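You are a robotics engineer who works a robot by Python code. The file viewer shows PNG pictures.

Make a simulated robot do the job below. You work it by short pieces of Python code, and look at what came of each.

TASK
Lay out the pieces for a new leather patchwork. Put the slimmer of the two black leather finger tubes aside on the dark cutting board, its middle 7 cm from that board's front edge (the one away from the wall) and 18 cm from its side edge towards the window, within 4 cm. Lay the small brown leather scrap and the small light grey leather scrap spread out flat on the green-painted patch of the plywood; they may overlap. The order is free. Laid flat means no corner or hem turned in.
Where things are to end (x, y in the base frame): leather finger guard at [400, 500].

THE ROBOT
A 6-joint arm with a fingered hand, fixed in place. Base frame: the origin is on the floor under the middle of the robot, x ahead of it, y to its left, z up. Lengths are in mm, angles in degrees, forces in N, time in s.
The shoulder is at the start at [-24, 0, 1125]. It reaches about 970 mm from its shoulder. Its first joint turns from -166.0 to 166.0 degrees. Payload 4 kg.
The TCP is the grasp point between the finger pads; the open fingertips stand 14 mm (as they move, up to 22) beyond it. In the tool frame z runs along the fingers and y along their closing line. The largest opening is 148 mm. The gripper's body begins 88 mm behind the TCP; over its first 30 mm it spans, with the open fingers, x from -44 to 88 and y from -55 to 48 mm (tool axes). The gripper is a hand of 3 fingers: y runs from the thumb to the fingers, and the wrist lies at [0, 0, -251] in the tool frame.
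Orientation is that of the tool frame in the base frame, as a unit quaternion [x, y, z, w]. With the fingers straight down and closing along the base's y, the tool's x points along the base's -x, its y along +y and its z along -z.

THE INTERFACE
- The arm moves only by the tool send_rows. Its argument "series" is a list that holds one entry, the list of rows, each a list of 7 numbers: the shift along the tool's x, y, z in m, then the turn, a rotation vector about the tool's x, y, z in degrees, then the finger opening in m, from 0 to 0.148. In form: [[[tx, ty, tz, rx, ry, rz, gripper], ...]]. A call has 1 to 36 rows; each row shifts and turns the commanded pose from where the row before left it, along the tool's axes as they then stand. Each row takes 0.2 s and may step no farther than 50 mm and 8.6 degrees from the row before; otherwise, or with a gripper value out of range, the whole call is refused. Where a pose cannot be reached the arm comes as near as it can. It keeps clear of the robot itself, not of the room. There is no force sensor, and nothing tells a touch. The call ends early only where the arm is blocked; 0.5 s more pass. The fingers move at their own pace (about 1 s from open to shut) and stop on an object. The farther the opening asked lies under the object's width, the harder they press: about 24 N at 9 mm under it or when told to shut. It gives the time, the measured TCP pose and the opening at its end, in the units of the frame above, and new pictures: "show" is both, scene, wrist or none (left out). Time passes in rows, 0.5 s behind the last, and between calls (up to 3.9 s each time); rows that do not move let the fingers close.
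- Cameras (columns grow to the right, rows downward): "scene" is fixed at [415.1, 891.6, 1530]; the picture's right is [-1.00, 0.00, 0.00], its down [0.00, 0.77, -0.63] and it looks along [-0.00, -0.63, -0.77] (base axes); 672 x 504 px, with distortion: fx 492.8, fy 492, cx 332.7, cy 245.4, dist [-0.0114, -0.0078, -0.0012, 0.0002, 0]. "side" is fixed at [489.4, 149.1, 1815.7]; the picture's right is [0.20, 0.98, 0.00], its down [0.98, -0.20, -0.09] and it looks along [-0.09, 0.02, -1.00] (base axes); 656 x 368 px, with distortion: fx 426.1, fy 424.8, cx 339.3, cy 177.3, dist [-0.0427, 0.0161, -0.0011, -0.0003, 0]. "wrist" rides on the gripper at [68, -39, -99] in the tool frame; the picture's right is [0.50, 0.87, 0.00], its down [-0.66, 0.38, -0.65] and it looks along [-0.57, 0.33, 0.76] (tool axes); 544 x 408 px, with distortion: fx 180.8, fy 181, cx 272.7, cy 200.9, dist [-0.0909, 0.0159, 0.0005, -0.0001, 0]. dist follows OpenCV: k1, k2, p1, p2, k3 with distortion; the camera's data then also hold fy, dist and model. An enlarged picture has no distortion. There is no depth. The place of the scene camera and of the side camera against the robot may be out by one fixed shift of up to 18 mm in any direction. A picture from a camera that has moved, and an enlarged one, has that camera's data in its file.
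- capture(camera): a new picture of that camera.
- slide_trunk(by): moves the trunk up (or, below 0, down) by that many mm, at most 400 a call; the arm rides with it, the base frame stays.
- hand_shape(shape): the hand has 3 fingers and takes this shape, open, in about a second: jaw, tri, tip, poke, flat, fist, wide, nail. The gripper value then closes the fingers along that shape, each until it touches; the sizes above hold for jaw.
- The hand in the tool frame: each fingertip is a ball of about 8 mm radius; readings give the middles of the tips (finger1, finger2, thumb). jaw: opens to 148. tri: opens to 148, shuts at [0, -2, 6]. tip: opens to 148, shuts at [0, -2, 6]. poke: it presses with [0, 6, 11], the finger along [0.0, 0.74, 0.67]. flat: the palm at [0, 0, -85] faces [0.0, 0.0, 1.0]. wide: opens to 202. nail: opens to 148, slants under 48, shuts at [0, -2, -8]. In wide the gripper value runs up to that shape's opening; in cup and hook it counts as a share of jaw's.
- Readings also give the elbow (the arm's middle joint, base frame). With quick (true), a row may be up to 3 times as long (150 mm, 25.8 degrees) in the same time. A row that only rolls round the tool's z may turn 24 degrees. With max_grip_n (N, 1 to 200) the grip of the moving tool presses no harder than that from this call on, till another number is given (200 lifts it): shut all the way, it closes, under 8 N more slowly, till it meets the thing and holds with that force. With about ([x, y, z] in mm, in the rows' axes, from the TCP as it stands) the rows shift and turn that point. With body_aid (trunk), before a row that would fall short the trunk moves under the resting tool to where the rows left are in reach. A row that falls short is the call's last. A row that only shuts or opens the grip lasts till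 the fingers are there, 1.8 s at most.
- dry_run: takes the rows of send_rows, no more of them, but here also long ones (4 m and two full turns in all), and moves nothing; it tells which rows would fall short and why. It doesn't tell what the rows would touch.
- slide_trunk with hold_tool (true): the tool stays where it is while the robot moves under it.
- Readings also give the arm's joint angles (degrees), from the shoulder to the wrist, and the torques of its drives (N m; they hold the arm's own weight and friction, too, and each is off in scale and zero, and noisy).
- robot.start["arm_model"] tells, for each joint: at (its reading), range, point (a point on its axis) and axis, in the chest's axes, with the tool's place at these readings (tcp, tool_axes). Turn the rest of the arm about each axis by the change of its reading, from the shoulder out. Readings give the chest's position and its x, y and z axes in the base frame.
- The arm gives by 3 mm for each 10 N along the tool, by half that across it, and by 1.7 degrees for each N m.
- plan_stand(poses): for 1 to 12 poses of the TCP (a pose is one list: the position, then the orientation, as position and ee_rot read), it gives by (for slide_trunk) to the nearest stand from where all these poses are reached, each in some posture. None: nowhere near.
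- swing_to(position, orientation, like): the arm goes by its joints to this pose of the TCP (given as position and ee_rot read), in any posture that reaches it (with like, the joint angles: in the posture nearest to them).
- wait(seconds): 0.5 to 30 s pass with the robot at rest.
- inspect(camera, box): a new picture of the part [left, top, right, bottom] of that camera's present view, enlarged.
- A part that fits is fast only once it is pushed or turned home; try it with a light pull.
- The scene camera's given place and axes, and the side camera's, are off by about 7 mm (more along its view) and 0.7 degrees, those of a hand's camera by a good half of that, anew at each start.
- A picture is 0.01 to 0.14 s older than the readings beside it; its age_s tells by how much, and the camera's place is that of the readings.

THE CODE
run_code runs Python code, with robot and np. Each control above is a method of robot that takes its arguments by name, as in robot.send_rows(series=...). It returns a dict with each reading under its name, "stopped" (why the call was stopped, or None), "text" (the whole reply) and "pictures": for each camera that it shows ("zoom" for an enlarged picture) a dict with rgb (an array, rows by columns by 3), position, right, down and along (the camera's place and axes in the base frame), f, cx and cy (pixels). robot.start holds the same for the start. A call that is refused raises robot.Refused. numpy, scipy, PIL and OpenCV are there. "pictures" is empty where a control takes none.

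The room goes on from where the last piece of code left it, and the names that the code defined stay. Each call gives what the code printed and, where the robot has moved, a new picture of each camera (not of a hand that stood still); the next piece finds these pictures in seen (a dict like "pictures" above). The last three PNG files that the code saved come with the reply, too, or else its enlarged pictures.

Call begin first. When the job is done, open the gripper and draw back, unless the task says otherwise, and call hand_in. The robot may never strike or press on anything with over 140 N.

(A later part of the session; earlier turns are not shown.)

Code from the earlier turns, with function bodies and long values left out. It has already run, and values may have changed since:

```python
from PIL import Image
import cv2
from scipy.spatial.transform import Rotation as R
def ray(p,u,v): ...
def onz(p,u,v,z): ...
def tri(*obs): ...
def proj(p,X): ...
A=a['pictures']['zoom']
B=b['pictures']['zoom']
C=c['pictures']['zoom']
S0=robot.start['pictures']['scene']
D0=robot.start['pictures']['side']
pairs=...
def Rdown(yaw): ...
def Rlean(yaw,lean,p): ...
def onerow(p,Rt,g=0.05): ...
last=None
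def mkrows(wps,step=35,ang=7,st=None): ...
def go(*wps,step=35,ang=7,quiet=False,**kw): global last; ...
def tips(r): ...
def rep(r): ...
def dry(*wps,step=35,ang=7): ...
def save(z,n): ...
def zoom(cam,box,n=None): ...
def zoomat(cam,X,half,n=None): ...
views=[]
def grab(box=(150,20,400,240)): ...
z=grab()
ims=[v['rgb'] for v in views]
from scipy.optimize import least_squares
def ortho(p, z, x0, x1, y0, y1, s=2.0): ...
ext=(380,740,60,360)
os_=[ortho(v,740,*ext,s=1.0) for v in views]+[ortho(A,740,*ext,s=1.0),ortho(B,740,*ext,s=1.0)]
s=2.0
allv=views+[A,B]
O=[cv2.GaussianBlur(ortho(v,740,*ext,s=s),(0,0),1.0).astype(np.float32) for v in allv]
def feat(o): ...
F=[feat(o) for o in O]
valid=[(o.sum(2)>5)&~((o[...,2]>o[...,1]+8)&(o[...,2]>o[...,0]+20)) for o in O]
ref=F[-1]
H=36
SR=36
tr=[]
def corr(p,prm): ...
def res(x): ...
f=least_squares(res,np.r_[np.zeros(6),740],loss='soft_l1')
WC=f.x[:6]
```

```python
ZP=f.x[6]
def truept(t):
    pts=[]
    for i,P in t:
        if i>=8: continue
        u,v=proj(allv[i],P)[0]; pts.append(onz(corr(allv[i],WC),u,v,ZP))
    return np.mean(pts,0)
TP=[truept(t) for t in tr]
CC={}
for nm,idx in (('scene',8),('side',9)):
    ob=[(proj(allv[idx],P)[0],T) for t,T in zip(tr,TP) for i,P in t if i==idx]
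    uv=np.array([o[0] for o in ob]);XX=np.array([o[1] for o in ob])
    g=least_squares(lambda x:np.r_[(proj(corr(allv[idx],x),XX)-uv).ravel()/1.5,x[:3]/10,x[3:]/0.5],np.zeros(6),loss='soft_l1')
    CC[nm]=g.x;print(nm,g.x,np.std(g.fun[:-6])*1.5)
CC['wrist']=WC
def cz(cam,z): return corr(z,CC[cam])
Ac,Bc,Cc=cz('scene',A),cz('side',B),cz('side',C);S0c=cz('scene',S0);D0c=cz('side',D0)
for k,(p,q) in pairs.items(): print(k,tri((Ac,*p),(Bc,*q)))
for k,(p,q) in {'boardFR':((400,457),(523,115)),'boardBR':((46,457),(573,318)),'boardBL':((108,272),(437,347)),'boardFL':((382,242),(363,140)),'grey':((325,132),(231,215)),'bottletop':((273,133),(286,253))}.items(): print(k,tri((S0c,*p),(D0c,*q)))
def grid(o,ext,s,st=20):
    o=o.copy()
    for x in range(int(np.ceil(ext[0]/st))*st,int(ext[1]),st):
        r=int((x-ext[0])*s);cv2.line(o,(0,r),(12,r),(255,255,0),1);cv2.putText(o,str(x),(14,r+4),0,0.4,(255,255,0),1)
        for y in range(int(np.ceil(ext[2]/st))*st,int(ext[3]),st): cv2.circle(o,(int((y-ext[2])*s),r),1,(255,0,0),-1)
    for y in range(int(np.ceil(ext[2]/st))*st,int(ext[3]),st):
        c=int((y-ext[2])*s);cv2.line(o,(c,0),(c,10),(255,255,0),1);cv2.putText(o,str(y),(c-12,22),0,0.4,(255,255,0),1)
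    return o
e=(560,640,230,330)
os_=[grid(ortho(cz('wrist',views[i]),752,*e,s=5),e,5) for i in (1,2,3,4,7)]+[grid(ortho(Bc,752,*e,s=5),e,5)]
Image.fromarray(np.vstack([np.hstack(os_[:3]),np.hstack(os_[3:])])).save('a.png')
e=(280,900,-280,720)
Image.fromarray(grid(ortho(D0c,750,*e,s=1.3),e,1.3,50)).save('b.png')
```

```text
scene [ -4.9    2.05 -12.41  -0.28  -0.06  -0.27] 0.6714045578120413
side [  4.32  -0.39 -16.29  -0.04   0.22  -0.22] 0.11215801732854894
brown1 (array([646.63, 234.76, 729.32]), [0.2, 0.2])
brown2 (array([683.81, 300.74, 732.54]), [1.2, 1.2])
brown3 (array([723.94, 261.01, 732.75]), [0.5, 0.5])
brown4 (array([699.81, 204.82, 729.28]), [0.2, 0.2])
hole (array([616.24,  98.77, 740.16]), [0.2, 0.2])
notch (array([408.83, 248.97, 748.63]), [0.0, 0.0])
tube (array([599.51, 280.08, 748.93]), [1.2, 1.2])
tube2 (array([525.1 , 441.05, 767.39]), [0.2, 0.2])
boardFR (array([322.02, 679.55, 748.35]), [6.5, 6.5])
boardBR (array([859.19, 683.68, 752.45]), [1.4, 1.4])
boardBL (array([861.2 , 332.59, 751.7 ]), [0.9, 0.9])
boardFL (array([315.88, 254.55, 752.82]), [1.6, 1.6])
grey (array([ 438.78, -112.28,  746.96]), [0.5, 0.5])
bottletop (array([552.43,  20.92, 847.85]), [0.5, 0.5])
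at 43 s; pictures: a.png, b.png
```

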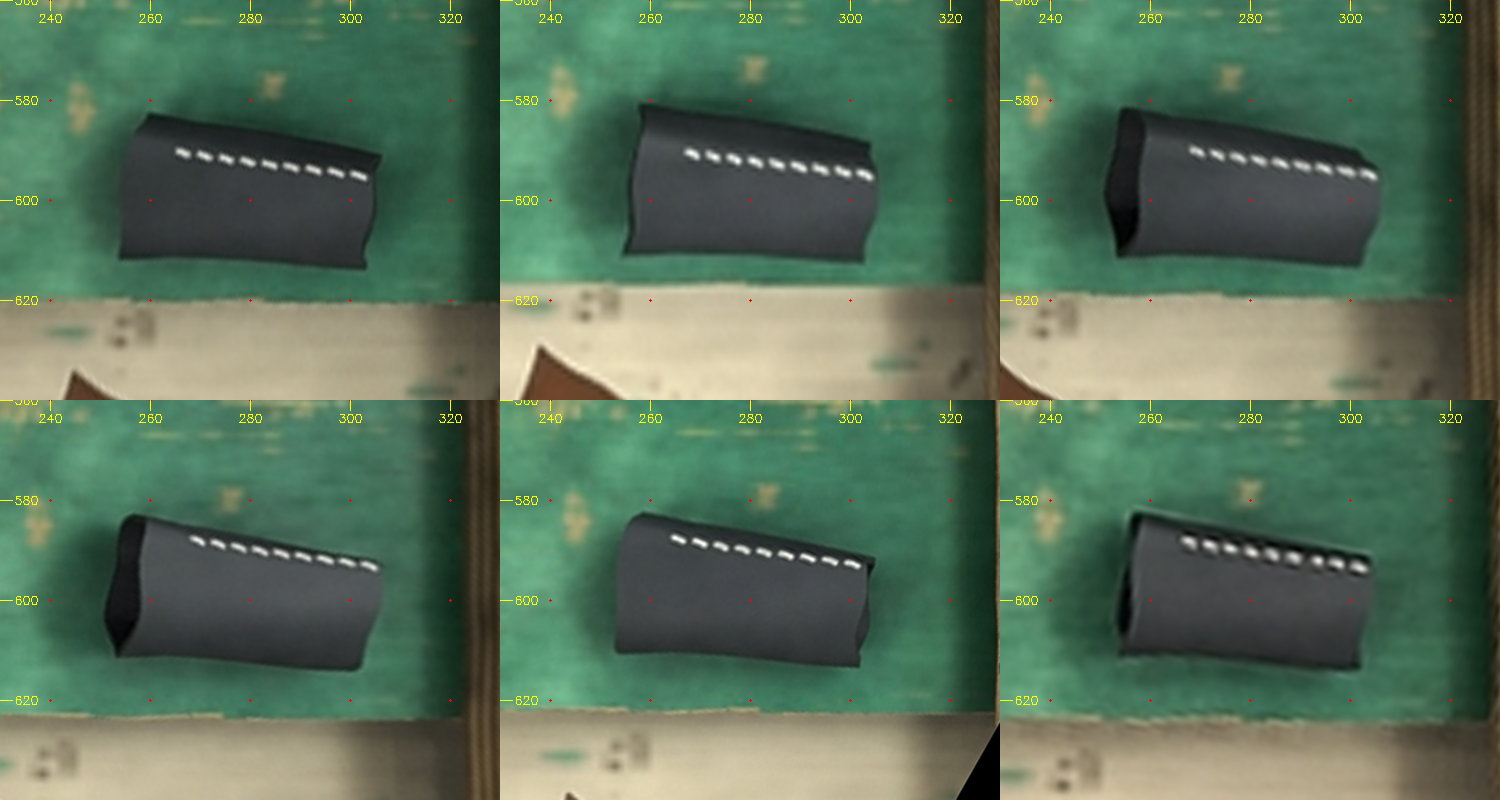

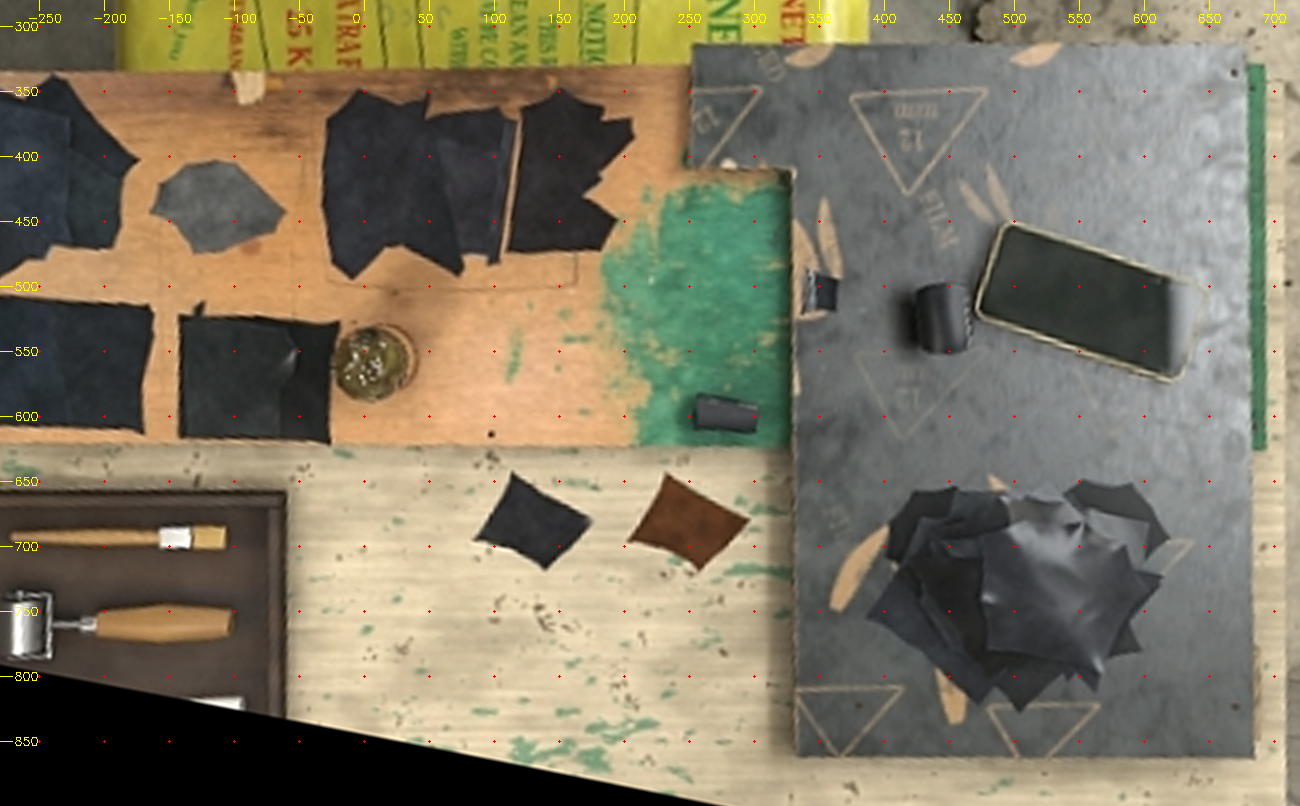

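```python
np.set_printoptions(precision=1)
go(dict(p=(520,255,850),R=Rdown(-6),g=0.055),ang=8)
go(dict(p=(520,255,775)),dict(p=(520,255,763),step=6))
base=None
for z in np.arange(761,745,-1.5):
    r=go(dict(p=(520,255,z)),quiet=True)
    tq=r['joint torques']
    print(z,np.array(r['position']),tq[1],tq[3],tips(r)[:,2],np.array(r['fingertips'])[:,2])
    if base is None: base=tq[1]
    if tq[1]-base>4: break
zoomat('scene',(520,255,760),60,'a')
go(dict(p=(520,255,800)))
```

```text
pos [519.7 253.5 850.8] err [-0.3 -1.5  0.8] rerr [-0.1  0.   0. ] gap 53.9 tq [-0.44, -21.12, -0.08, -5.46, 0.05, 0.2, 0.18]
pos [519.5 254.8 764.6] err [-0.5 -0.2  1.6] rerr [-0.1 -0.2 -0.1] gap 53.9 tq [-0.42, -21.39, -0.21, -4.74, 0.09, 0.15, 0.15]
761.0 [519.1 253.4 761.3] -21.64 -4.8 [754.9 755.3 754.9] [6.2 6.1 6.5]
759.5 [520.7 254.6 759.7] -21.57 -5.16 [753.3 753.7 753.3] [6.2 6.1 6.5]
758.0 [517.9 254.3 758. ] -21.7 -5.31 [751.7 751.9 751.6] [6.2 6.1 6.5]
756.5 [520.7 253.9 755.9] -21.55 -4.94 [749.5 749.9 749.5] [6.2 6.1 6.5]
755.0 [518.8 253.8 756.7] -21.53 -5.1 [750.3 750.7 750.3] [6.2 6.1 6.5]
753.5 [519.2 254.4 754.1] -20.39 -4.16 [747.8 748.1 747.6] [6.2 6.1 6.5]
752.0 [519.3 254.2 754.1] -19.11 -3.41 [747.8 748.2 747.6] [6.2 6.  6.5]
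750.5 [519.3 254.2 754. ] -17.08 -3.01 [747.8 748.1 747.6] [6.2 6.  6.3]
pos [518.4 255.7 802.6] err [-1.6  0.7  2.6] rerr [-0.1  0.  -0.3] gap 55.2 tq [-0.64, -21.12, -0.23, -5.36, 0.13, 0.32, 0.17]
at 54 s; pictures: scene, wrist, side, a.png
```

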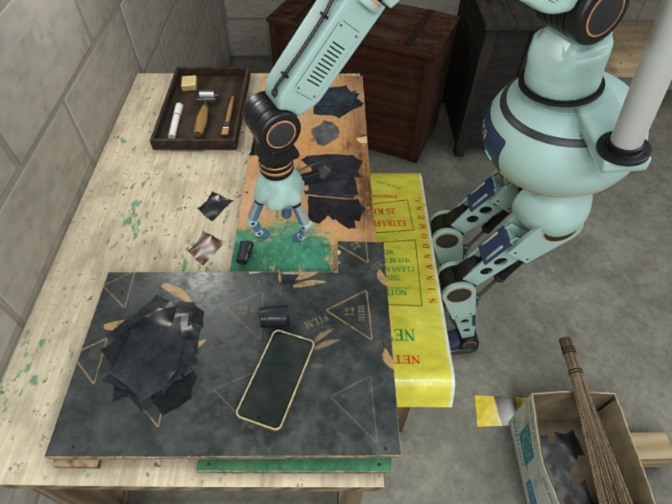

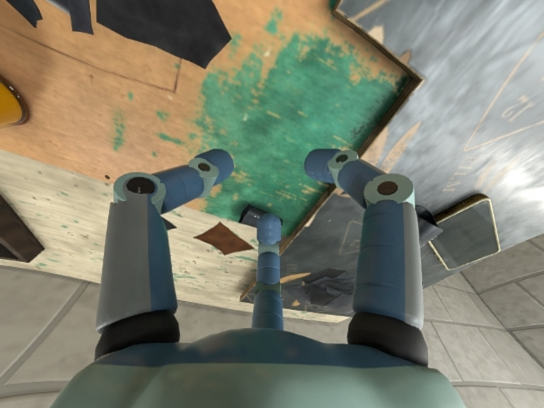

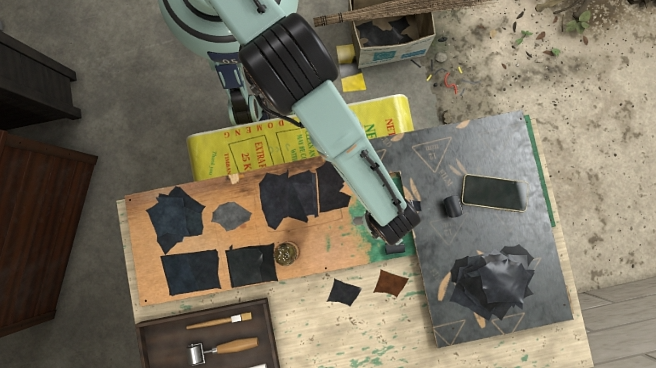

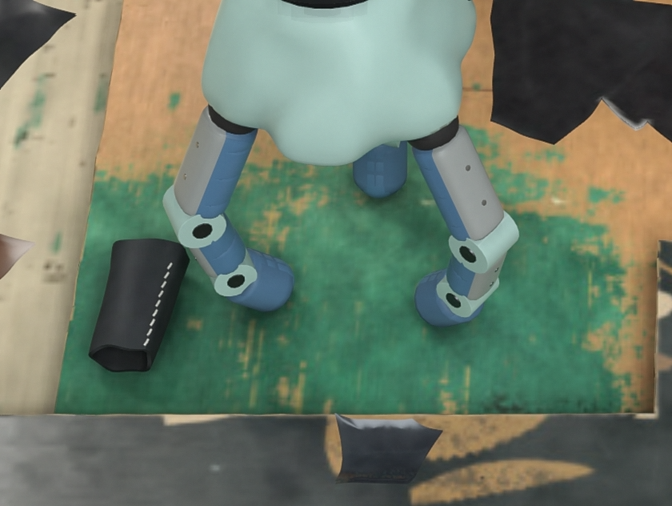

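```python
Pt=np.array([598.5,272,757.0]);Rt=Rlean(-6,2,Pt)
wp=[dict(p=Pt+[0,0,45],R=Rt,g=0.06)]
print(dry(*wp,dict(p=Pt)))
go(*wp,step=25)
go(dict(p=Pt+[0,0,20]),step=10)
r=go(dict(p=Pt+[0,0,2]),step=6)
print(tips(r))
zoomat('scene',(600,275,760),45,'a');zoom('wrist',(190,100,350,250),'b')
```

```text
every row is in reach
fingertips at the last pose, as now bent (base frame): [[569.0, 293.0, 751.0], [631.0, 286.0, 753.0], [595.0, 237.0, 751.0]]
pos [596.8 270.6 802.5] err [-1.7 -1.4  0.5] rerr [ 0.   0.3 -0.2] gap 60.1 tq [-0.14, -23.52, -0.24, -6.25, 0.07, 0.17, 0.15]
pos [597.4 271.7 777.8] err [-1.1 -0.3  0.8] rerr [-0.1  0.1 -0.1] gap 60.1 tq [-0.4, -22.85, -0.15, -6.37, 0.12, 0.12, 0.14]
pos [596.9 271.7 759. ] err [-1.6 -0.3  0. ] rerr [-0.1  0.1 -0.1] gap 60.1 tq [-0.38, -23.82, -0.15, -5.92, 0.09, 0.14, 0.15]
[[566.7 294.3 752.6]
 [632.4 287.1 754.7]
 [593.4 234.1 752.3]]
at 58 s; pictures: scene, wrist, side, a.png, b.png
```

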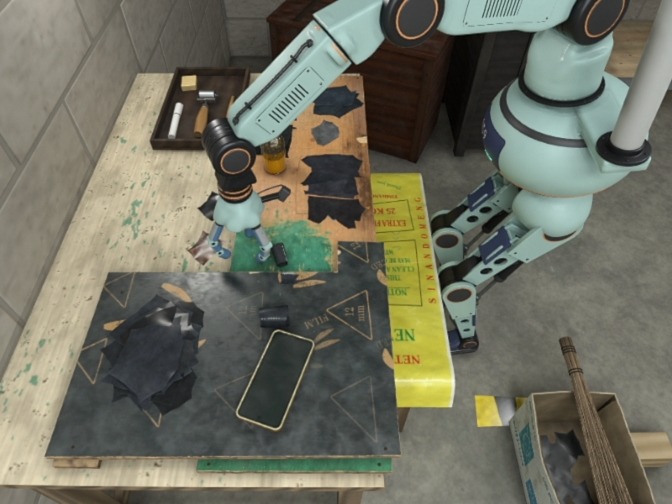

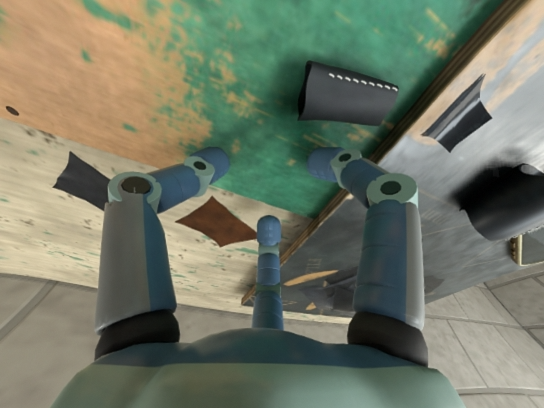

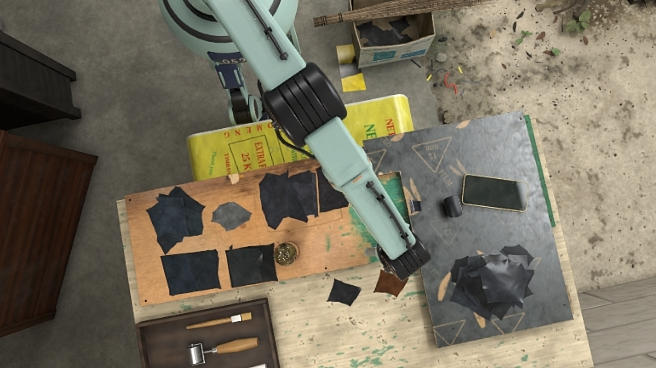

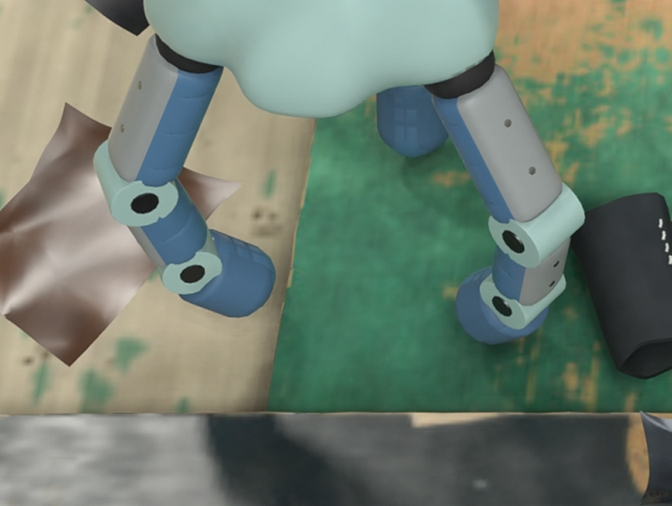

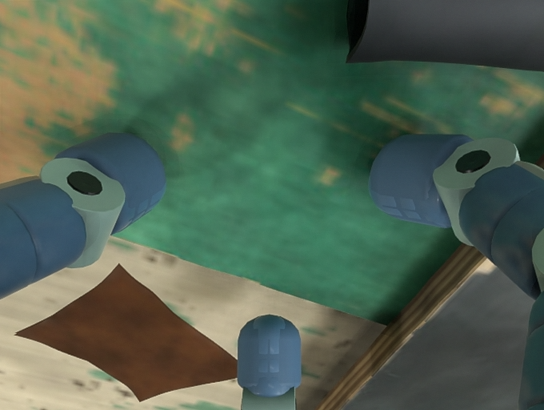

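```python
go(dict(p=Pt+[0,0,25]),step=8)
go(dict(p=Pt+[0,0,70]),step=20)
go(dict(p=(560,262,835),R=Rdown(-6),g=0.1),step=20)
robot.wait(seconds=1)
w1=cz('wrist',zoom('wrist',(180,30,400,200)))
s1=cz('scene',zoom('scene',(215,205,345,300)))
e=(490,590,230,330)
Image.fromarray(np.hstack([grid(ortho(v,752,*e,s=5),e,5) for v in (w1,s1)])).save('a.png')
save(w1,'b');save(s1,'c')
```

```text
pos [597.5 270.9 782.4] err [-1.  -1.1  0.4] rerr [-0.1  0.1 -0.1] gap 60.1 tq [-0.35, -23.86, -0.12, -5.98, 0.11, 0.11, 0.16]
pos [597.7 271.4 827.9] err [-0.8 -0.6  0.9] rerr [ 0.1  0.2 -0.2] gap 60.1 tq [-0.4, -22.55, -0.05, -6.75, 0.13, 0.29, 0.14]
pos [559.4 262.3 834.7] err [-0.6  0.3 -0.3] rerr [ 0.1 -0.1 -0.1] gap 97.7 tq [0.0, -21.69, -0.15, -6.06, 0.21, 0.28, 0.1]
at 62 s; pictures: scene, wrist, side, a.png, b.png, c.png
```

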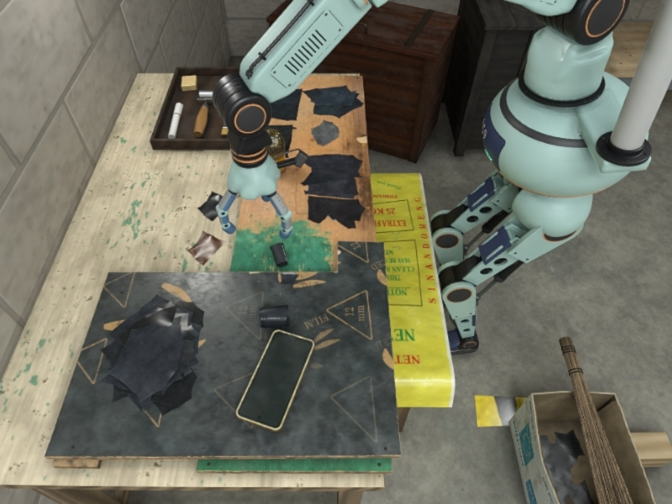

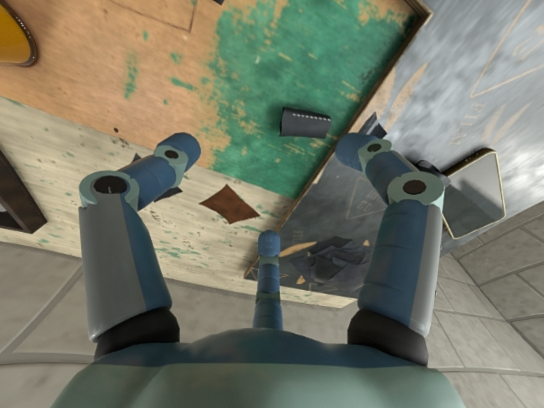

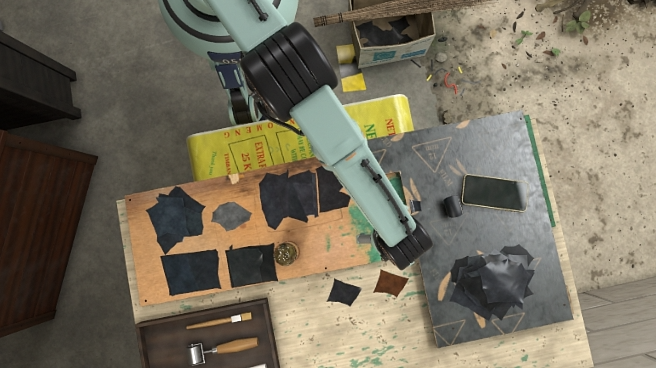

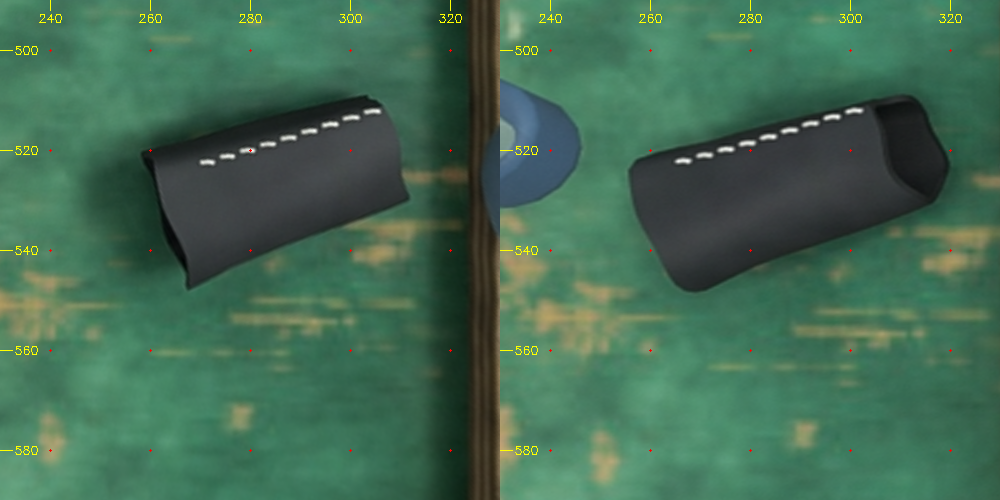

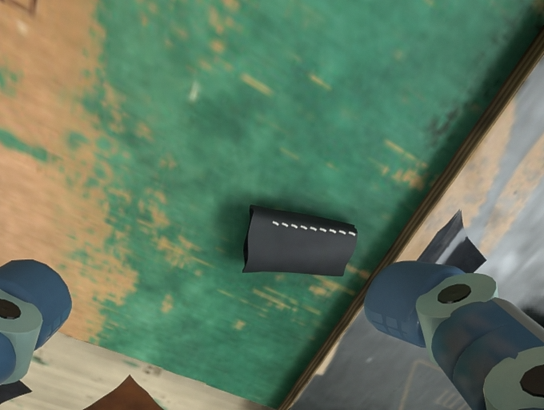

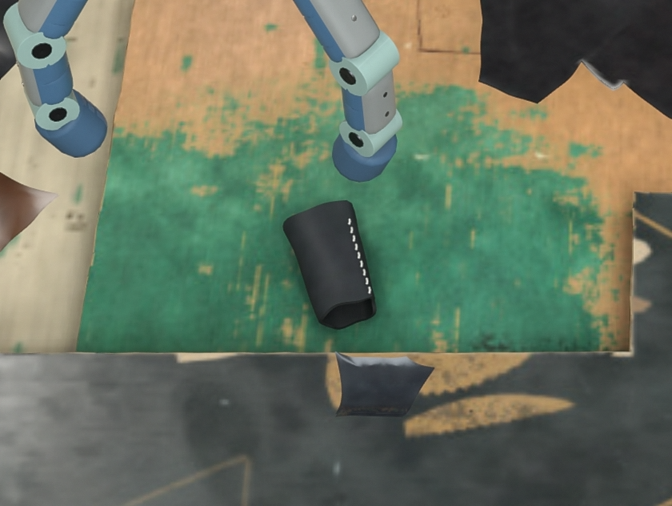

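```python
Pt=np.array([529.5,278.5,757.0]);Rt=Rdown(18)
go(dict(p=Pt+[0,0,55],R=Rt,g=0.058),step=20)
go(dict(p=Pt+[0,0,24]),step=10)
w1=cz('wrist',zoom('wrist',(190,80,350,230)))
print(tips(last))
e=(490,590,230,330)
Image.fromarray(grid(ortho(w1,752,*e,s=5),e,5)).save('a.png');save(w1,'b')
```

```text
pos [530.2 277.7 812.9] err [ 0.7 -0.8  0.9] rerr [ 0.1 -0.1 -0.1] gap 52.0 tq [-0.11, -21.73, -0.08, -5.89, 0.2, 0.28, 0.17]
pos [528.8 277.5 780.6] err [-0.7 -1.  -0.4] rerr [ 0.1  0.  -0.2] gap 58.6 tq [-0.64, -22.48, -0.09, -5.11, 0.11, 0.16, 0.13]
[[492.7 284.7 774.6]
 [553.8 304.3 775.4]
 [540.4 242.8 774.3]]
at 64 s; pictures: scene, wrist, side, a.png, b.png
```

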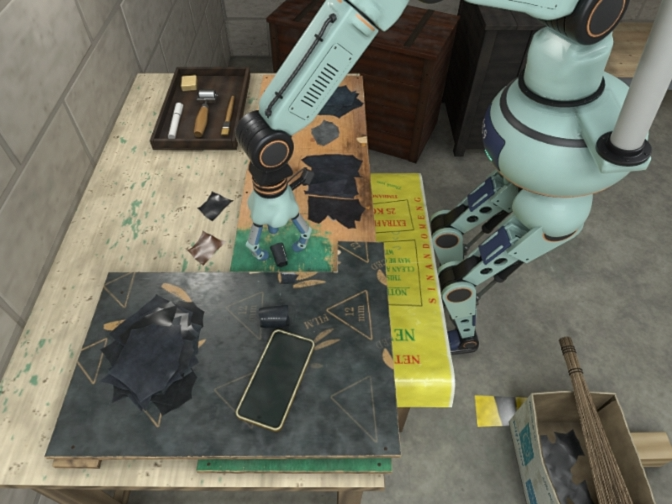

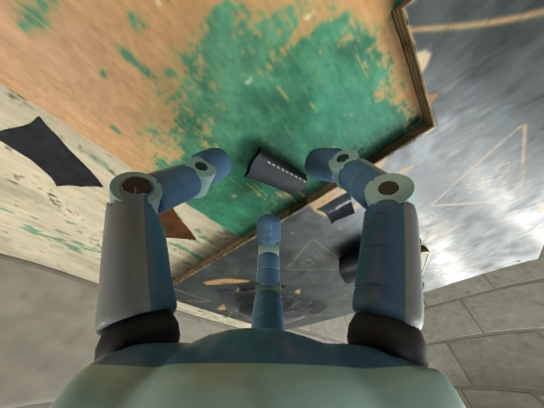

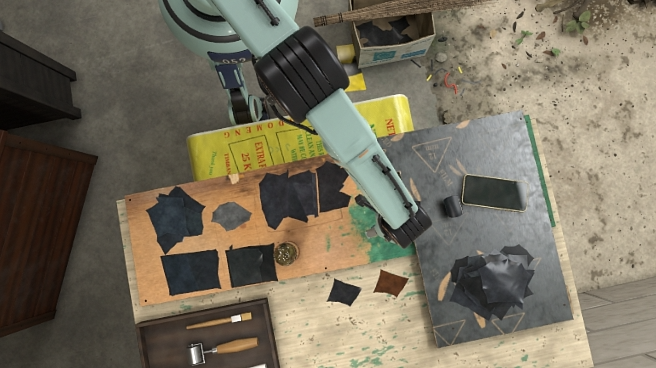

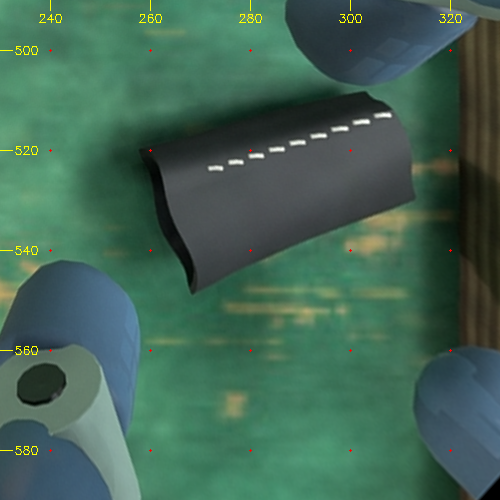

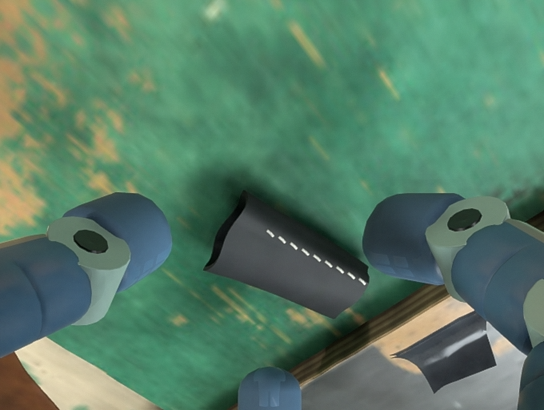

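```python
Pt=np.array([530,278.5,756.0])
go(dict(p=Pt+[0,0,8]),step=8)
go(dict(p=Pt),step=4)
zoom('wrist',(190,100,350,250),'a')
r=go(dict(g=0.042),max_grip_n=7)
r=go(dict(g=0.0),dict(n=3),max_grip_n=7)
print(r['fingertips'],tips(r))
zoom('wrist',(190,100,350,250),'b');zoomat('scene',Pt,45,'c')
```

```text
pos [529.9 278.4 764.6] err [-0.1 -0.1  0.6] rerr [ 0.1  0.  -0.2] gap 58.6 tq [-0.46, -22.44, -0.12, -5.2, 0.1, 0.15, 0.17]
pos [528.9 278.2 754.9] err [-1.1 -0.3 -1.1] rerr [ 0.1 -0.1 -0.2] gap 58.6 tq [-0.34, -21.9, -0.12, -5.62, 0.12, 0.17, 0.11]
pos [528.8 278.2 754.7] err [-1.2 -0.3 -1.3] rerr [ 0.1 -0.1 -0.2] gap 40.5 tq [-0.44, -22.09, -0.06, -5.31, 0.13, 0.25, 0.13]
pos [528.8 278.3 755.3] err [-1.2 -0.2 -0.7] rerr [ 0.2 -0.1 -0.2] gap 25.0 tq [-0.11, -21.34, -0.1, -4.64, 0.04, 0.25, 0.1]
[[18.1, 9.2, 6.2], [-18.6, 10.5, 6.3], [-0.3, -16.2, 4.7]] [[508.8 281.5 749.1]
 [543.3 294.  749.1]
 [534.1 263.  750.5]]
at 69 s; pictures: scene, wrist, side, a.png, b.png, c.png
```

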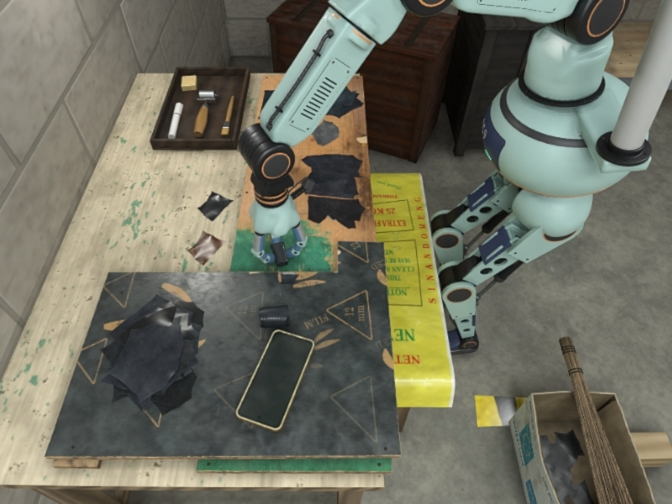

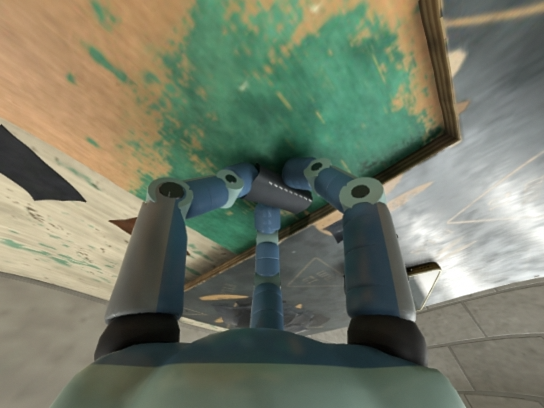

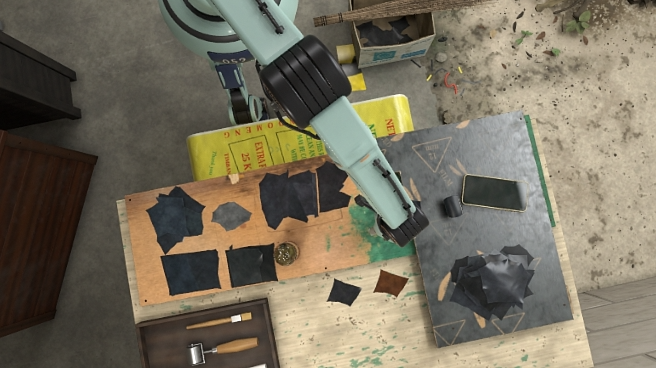

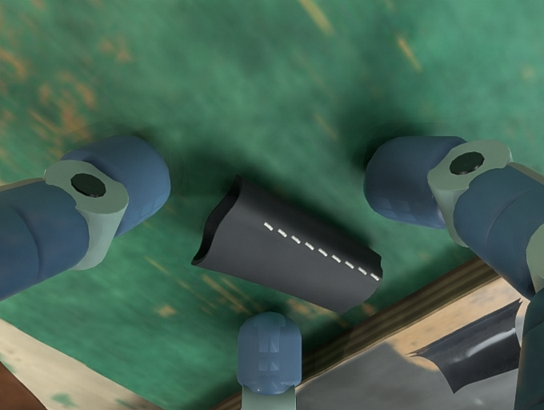

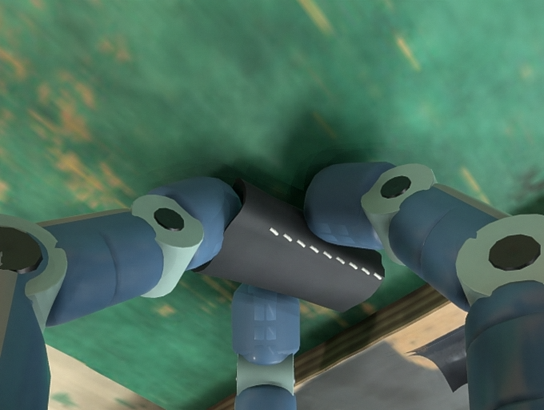

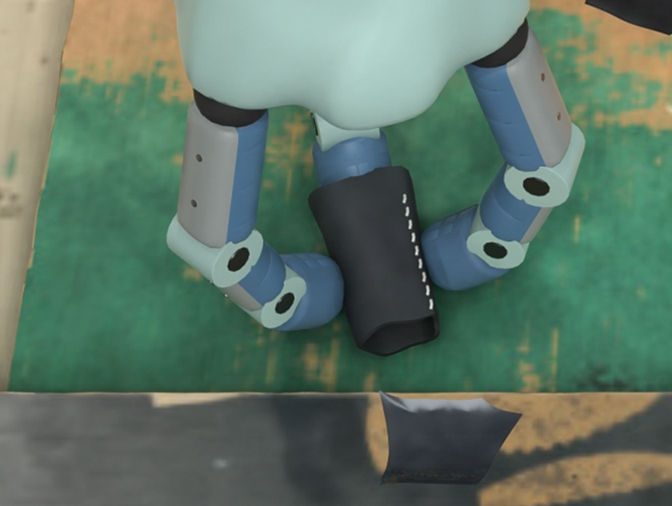

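```python
go(dict(p=Pt+[0,0,20]),step=5)
r=go(dict(p=Pt+[0,0,70]),step=12)
print(r['fingertips'])
zoom('wrist',(190,100,350,250),'b');zoomat('scene',Pt+[0,0,60],45,'c')
```

```text
pos [529.6 277.7 776.6] err [-0.4 -0.8  0.6] rerr [ 0.1 -0.1 -0.2] gap 23.1 tq [-0.63, -21.95, -0.17, -5.59, 0.13, 0.3, 0.14]
pos [530.6 277.8 825. ] err [ 0.6 -0.7 -1. ] rerr [ 0.1 -0.1 -0.2] gap 23.5 tq [-0.2, -20.96, -0.23, -5.73, 0.18, 0.28, 0.1]
[[17.6, 10.6, 5.7], [-18.6, 10.5, 6.3], [0.5, -16.4, 4.9]]
at 72 s; pictures: scene, wrist, side, b.png, c.png
```

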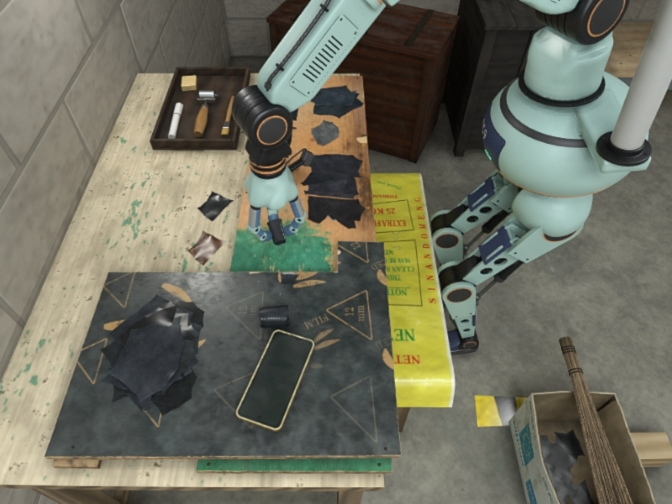

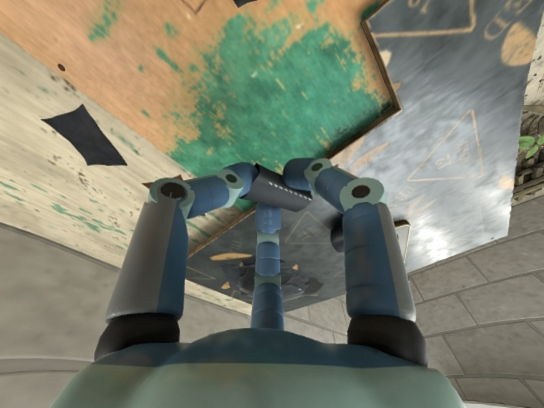

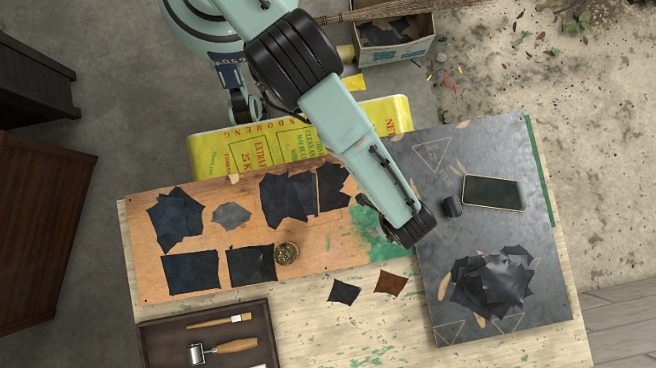

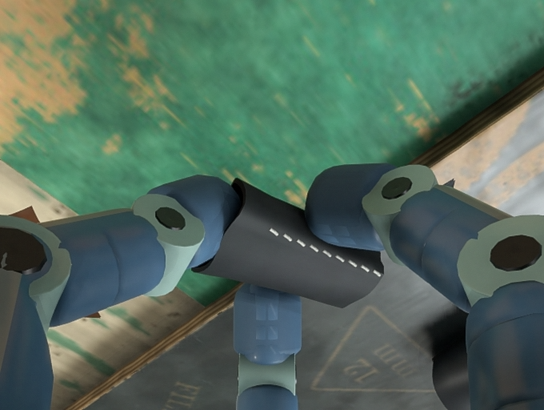

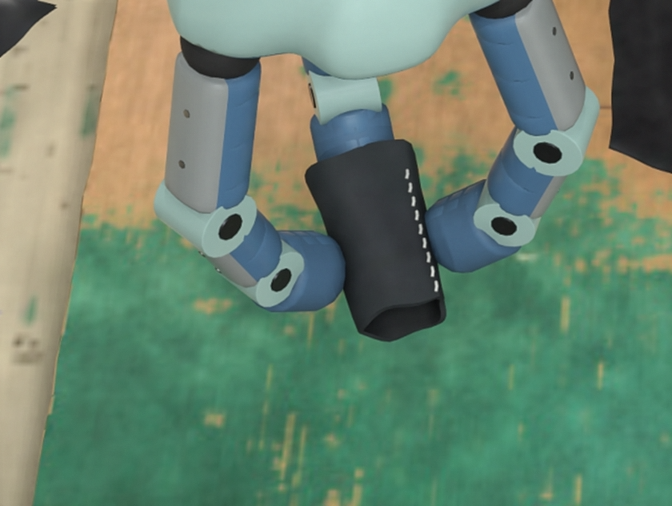

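```python
Pg=np.array([394+2.5,500-7.6,766.0])
wp=[dict(p=(420,400,835)),dict(p=Pg+[0,0,50])]
print(dry(*wp));go(*wp,step=22)
go(dict(p=Pg+[0,0,12]),step=10)
base=None
for z in np.arange(773,758,-1.5):
    r=go(dict(p=(Pg[0],Pg[1],z)),quiet=True)
    tq=r['joint torques']
    print(z,np.array(r['position']),tq[1],tq[3],tips(r)[:,2])
    if base is None: base=tq[1]
    if tq[1]-base>1.3: break
zoomat('scene',Pg,60,'a');zoom('wrist',(190,100,350,250),'b')
```

```text
every row is in reach
fingertips at the last pose, as now bent (base frame): [[376.0, 496.0, 810.0], [412.0, 507.0, 810.0], [402.0, 477.0, 811.0]]
pos [395.2 492.5 816.5] err [-1.3  0.1  0.5] rerr [-0.  -0.  -0.2] gap 23.4 tq [-1.99, -22.09, -0.12, -6.14, 0.2, 0.14, 0.13]
pos [397.  492.3 778.6] err [ 0.5 -0.1  0.6] rerr [ 0.1 -0.1 -0.2] gap 23.3 tq [-1.45, -22.06, -0.09, -6.11, 0.11, 0.15, 0.14]
773.0 [396.7 491.2 773.4] -22.49 -5.57 [767.7 767.2 768.5]
771.5 [397.2 490.8 771.5] -22.67 -5.62 [765.8 765.3 766.6]
770.0 [395.7 492.5 770.7] -21.92 -5.95 [765.  764.5 765.8]
768.5 [395.7 492.2 769.5] -21.4 -5.4 [763.8 763.3 764.1]
767.0 [395.9 491.2 768.6] -21.84 -5.08 [762.9 763.8 762.8]
765.5 [395.9 491.3 767.1] -21.24 -4.82 [761.4 762.3 761.3]
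764.0 [396.  491.2 766.9] -18.46 -4.23 [761.2 762.1 761.1]
at 80 s; pictures: scene, wrist, side, a.png, b.png
```

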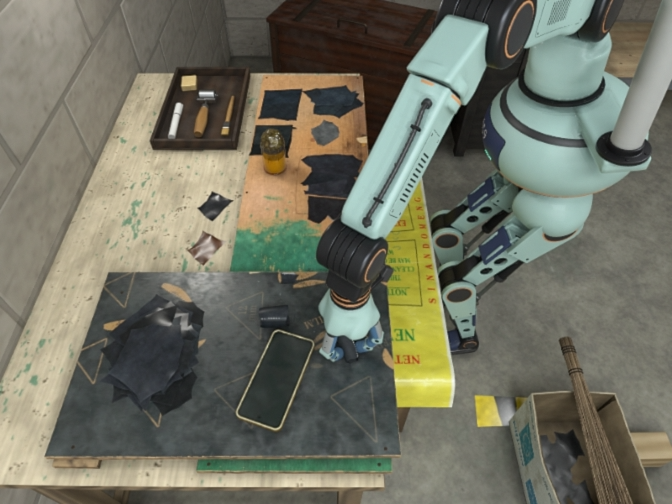

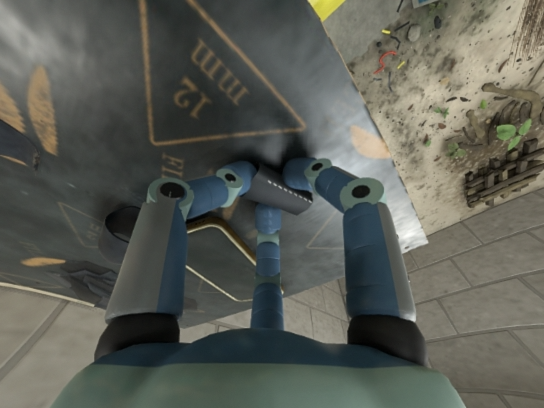

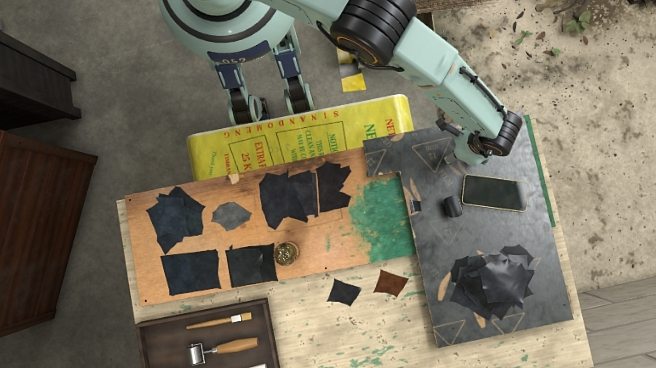

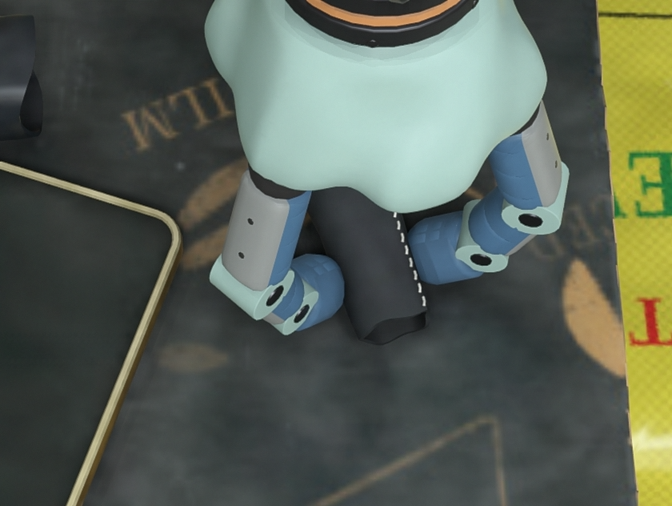

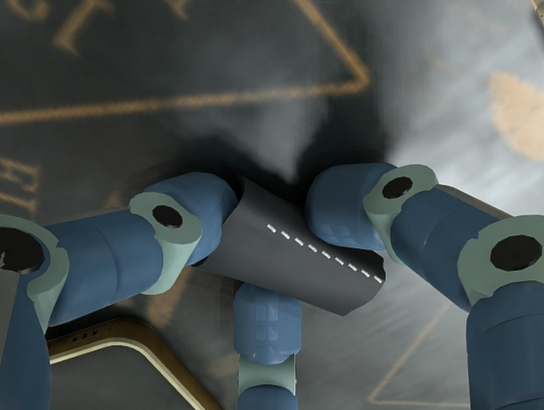

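```python
go(dict(p=(Pg[0],Pg[1],767.3)))
go(dict(g=0.024))
go(dict(g=0.056,ramp=True,n=7))
zoom('wrist',(190,100,350,250),'a')
go(dict(p=(Pg[0],Pg[1],790)),step=6)
go(dict(p=(Pg[0],Pg[1],860),g=0.09),step=20)
w1=cz('wrist',zoom('wrist',(180,30,400,200)))
go(dict(p=(470,270,880),R=Rdown(0)),step=35)
d1=cz('side',zoom('side',(420,100,560,220)))
e=(300,460,420,700)
Image.fromarray(np.vstack([grid(ortho(v,760,*e,s=3),e,3) for v in (w1,d1)])).save('b.png')
```

```text
pos [396.6 491.4 767.1] err [ 0.1 -1.  -0.2] rerr [ 0.4 -0.1 -0.2] gap 23.9 tq [-1.42, -22.14, -0.24, -5.19, 0.0, 0.43, 0.19]
pos [396.7 491.3 767.1] err [ 0.2 -1.1 -0.2] rerr [ 0.2 -0.1 -0.2] gap 23.8 tq [-1.52, -21.85, -0.13, -5.65, 0.15, 0.24, 0.13]
pos [396.7 491.4 766.8] err [ 0.2 -1.  -0.5] rerr [ 0.2 -0.1 -0.1] gap 56.4 tq [-1.48, -22.6, -0.12, -5.66, 0.14, 0.23, 0.14]
pos [396.3 492.1 790.7] err [-0.2 -0.3  0.7] rerr [ 0.2 -0.1 -0.1] gap 56.5 tq [-1.53, -23.04, -0.09, -5.75, 0.15, 0.29, 0.11]
pos [396.5 493.  860.5] err [0.  0.6 0.5] rerr [ 0.4 -0.1 -0.1] gap 89.0 tq [-1.41, -22.26, 0.0, -5.96, 0.12, 0.31, 0.1]
pos [469.6 268.9 881.1] err [-0.4 -1.1  1.1] rerr [ 0.2  0.1 -0.1] gap 89.1 tq [-0.75, -18.79, -0.27, -5.69, 0.07, 0.31, 0.16]
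at 88 s; pictures: scene, wrist, side, a.png, b.png
```

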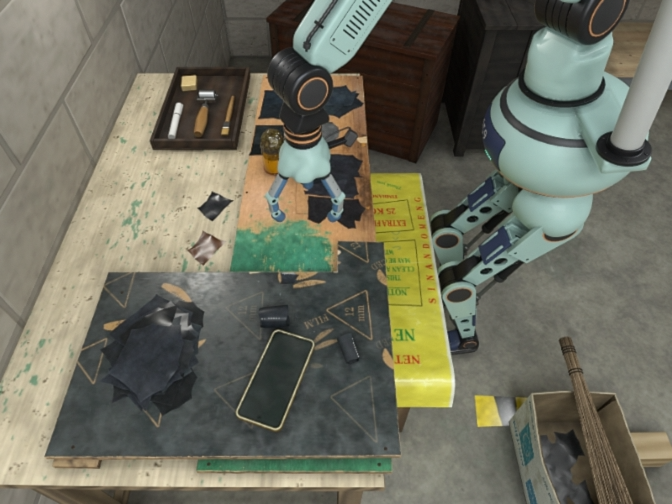

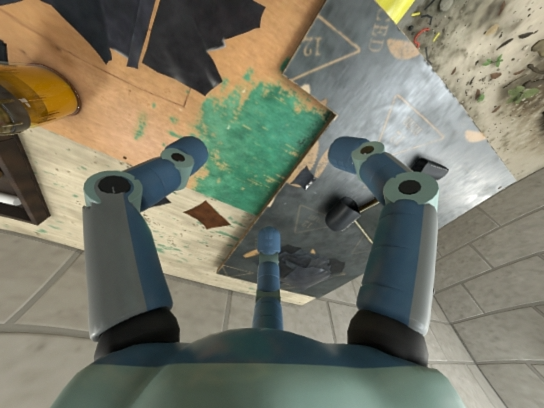

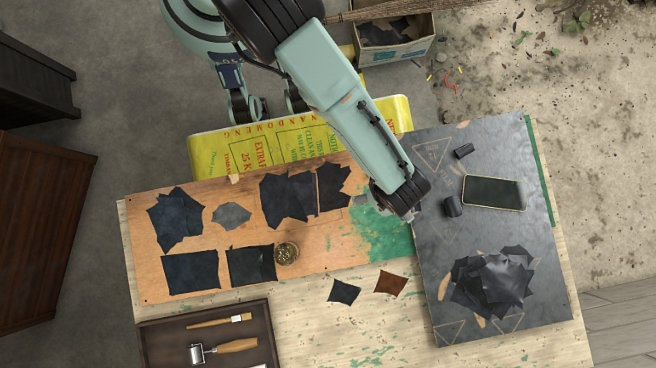

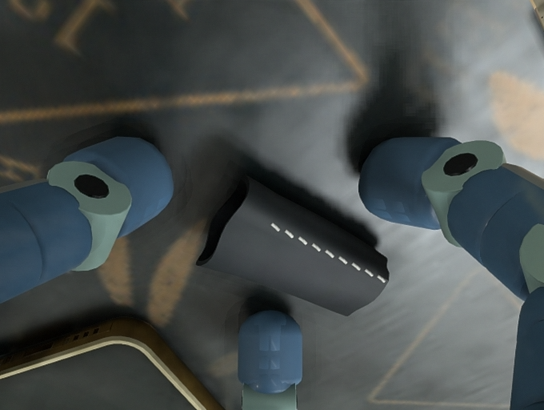

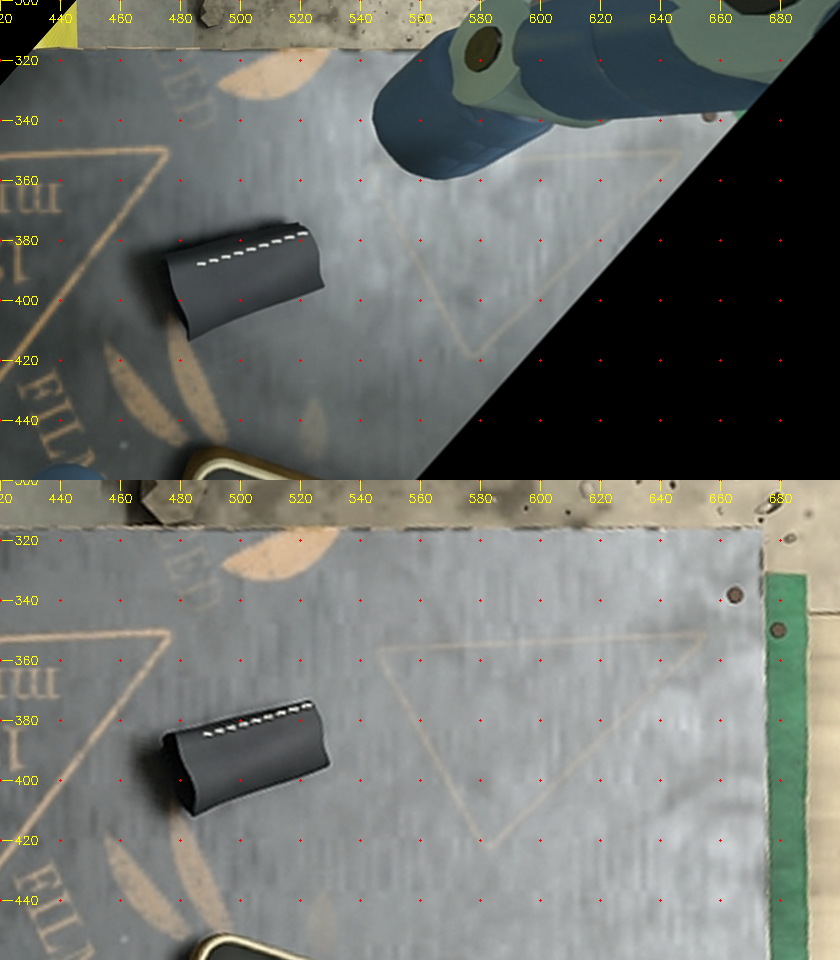

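```python
wp=[dict(p=(400,150,920)),dict(p=(400,-60,920),R=Rdown(-30)),dict(p=(438,-112,850),g=0.1)]
print(dry(*wp));go(*wp)
robot.wait(seconds=0.5)
w1=cz('wrist',zoom('wrist',(190,40,360,200)))
go(dict(p=(438,-112,840),R=Rdown(-120)),ang=8)
robot.wait(seconds=0.5)
w2=cz('wrist',zoom('wrist',(190,40,360,200)))
e=(380,500,-180,-40)
Image.fromarray(np.hstack([grid(ortho(v,741,*e,s=5),e,5) for v in (w1,w2)])).save('a.png')
```

```text
every row is in reach
fingertips at the last pose, as now bent (base frame): [[412.0, -68.0, 845.0], [490.0, -113.0, 845.0], [411.0, -158.0, 845.0]]
pos [ 437.1 -114.   849.9] err [-0.9 -2.  -0.1] rerr [0.  0.  0.1] gap 98.1 tq [1.03, -16.99, -0.05, -3.94, 0.05, 0.19, 0.16]
pos [ 438.  -112.3  840.1] err [ 0.  -0.3  0.1] rerr [-0.1 -0.1 -0.3] gap 98.1 tq [1.61, -17.88, -0.14, -3.88, 0.14, 0.33, 0.09]
at 95 s; pictures: scene, wrist, side, a.png
```

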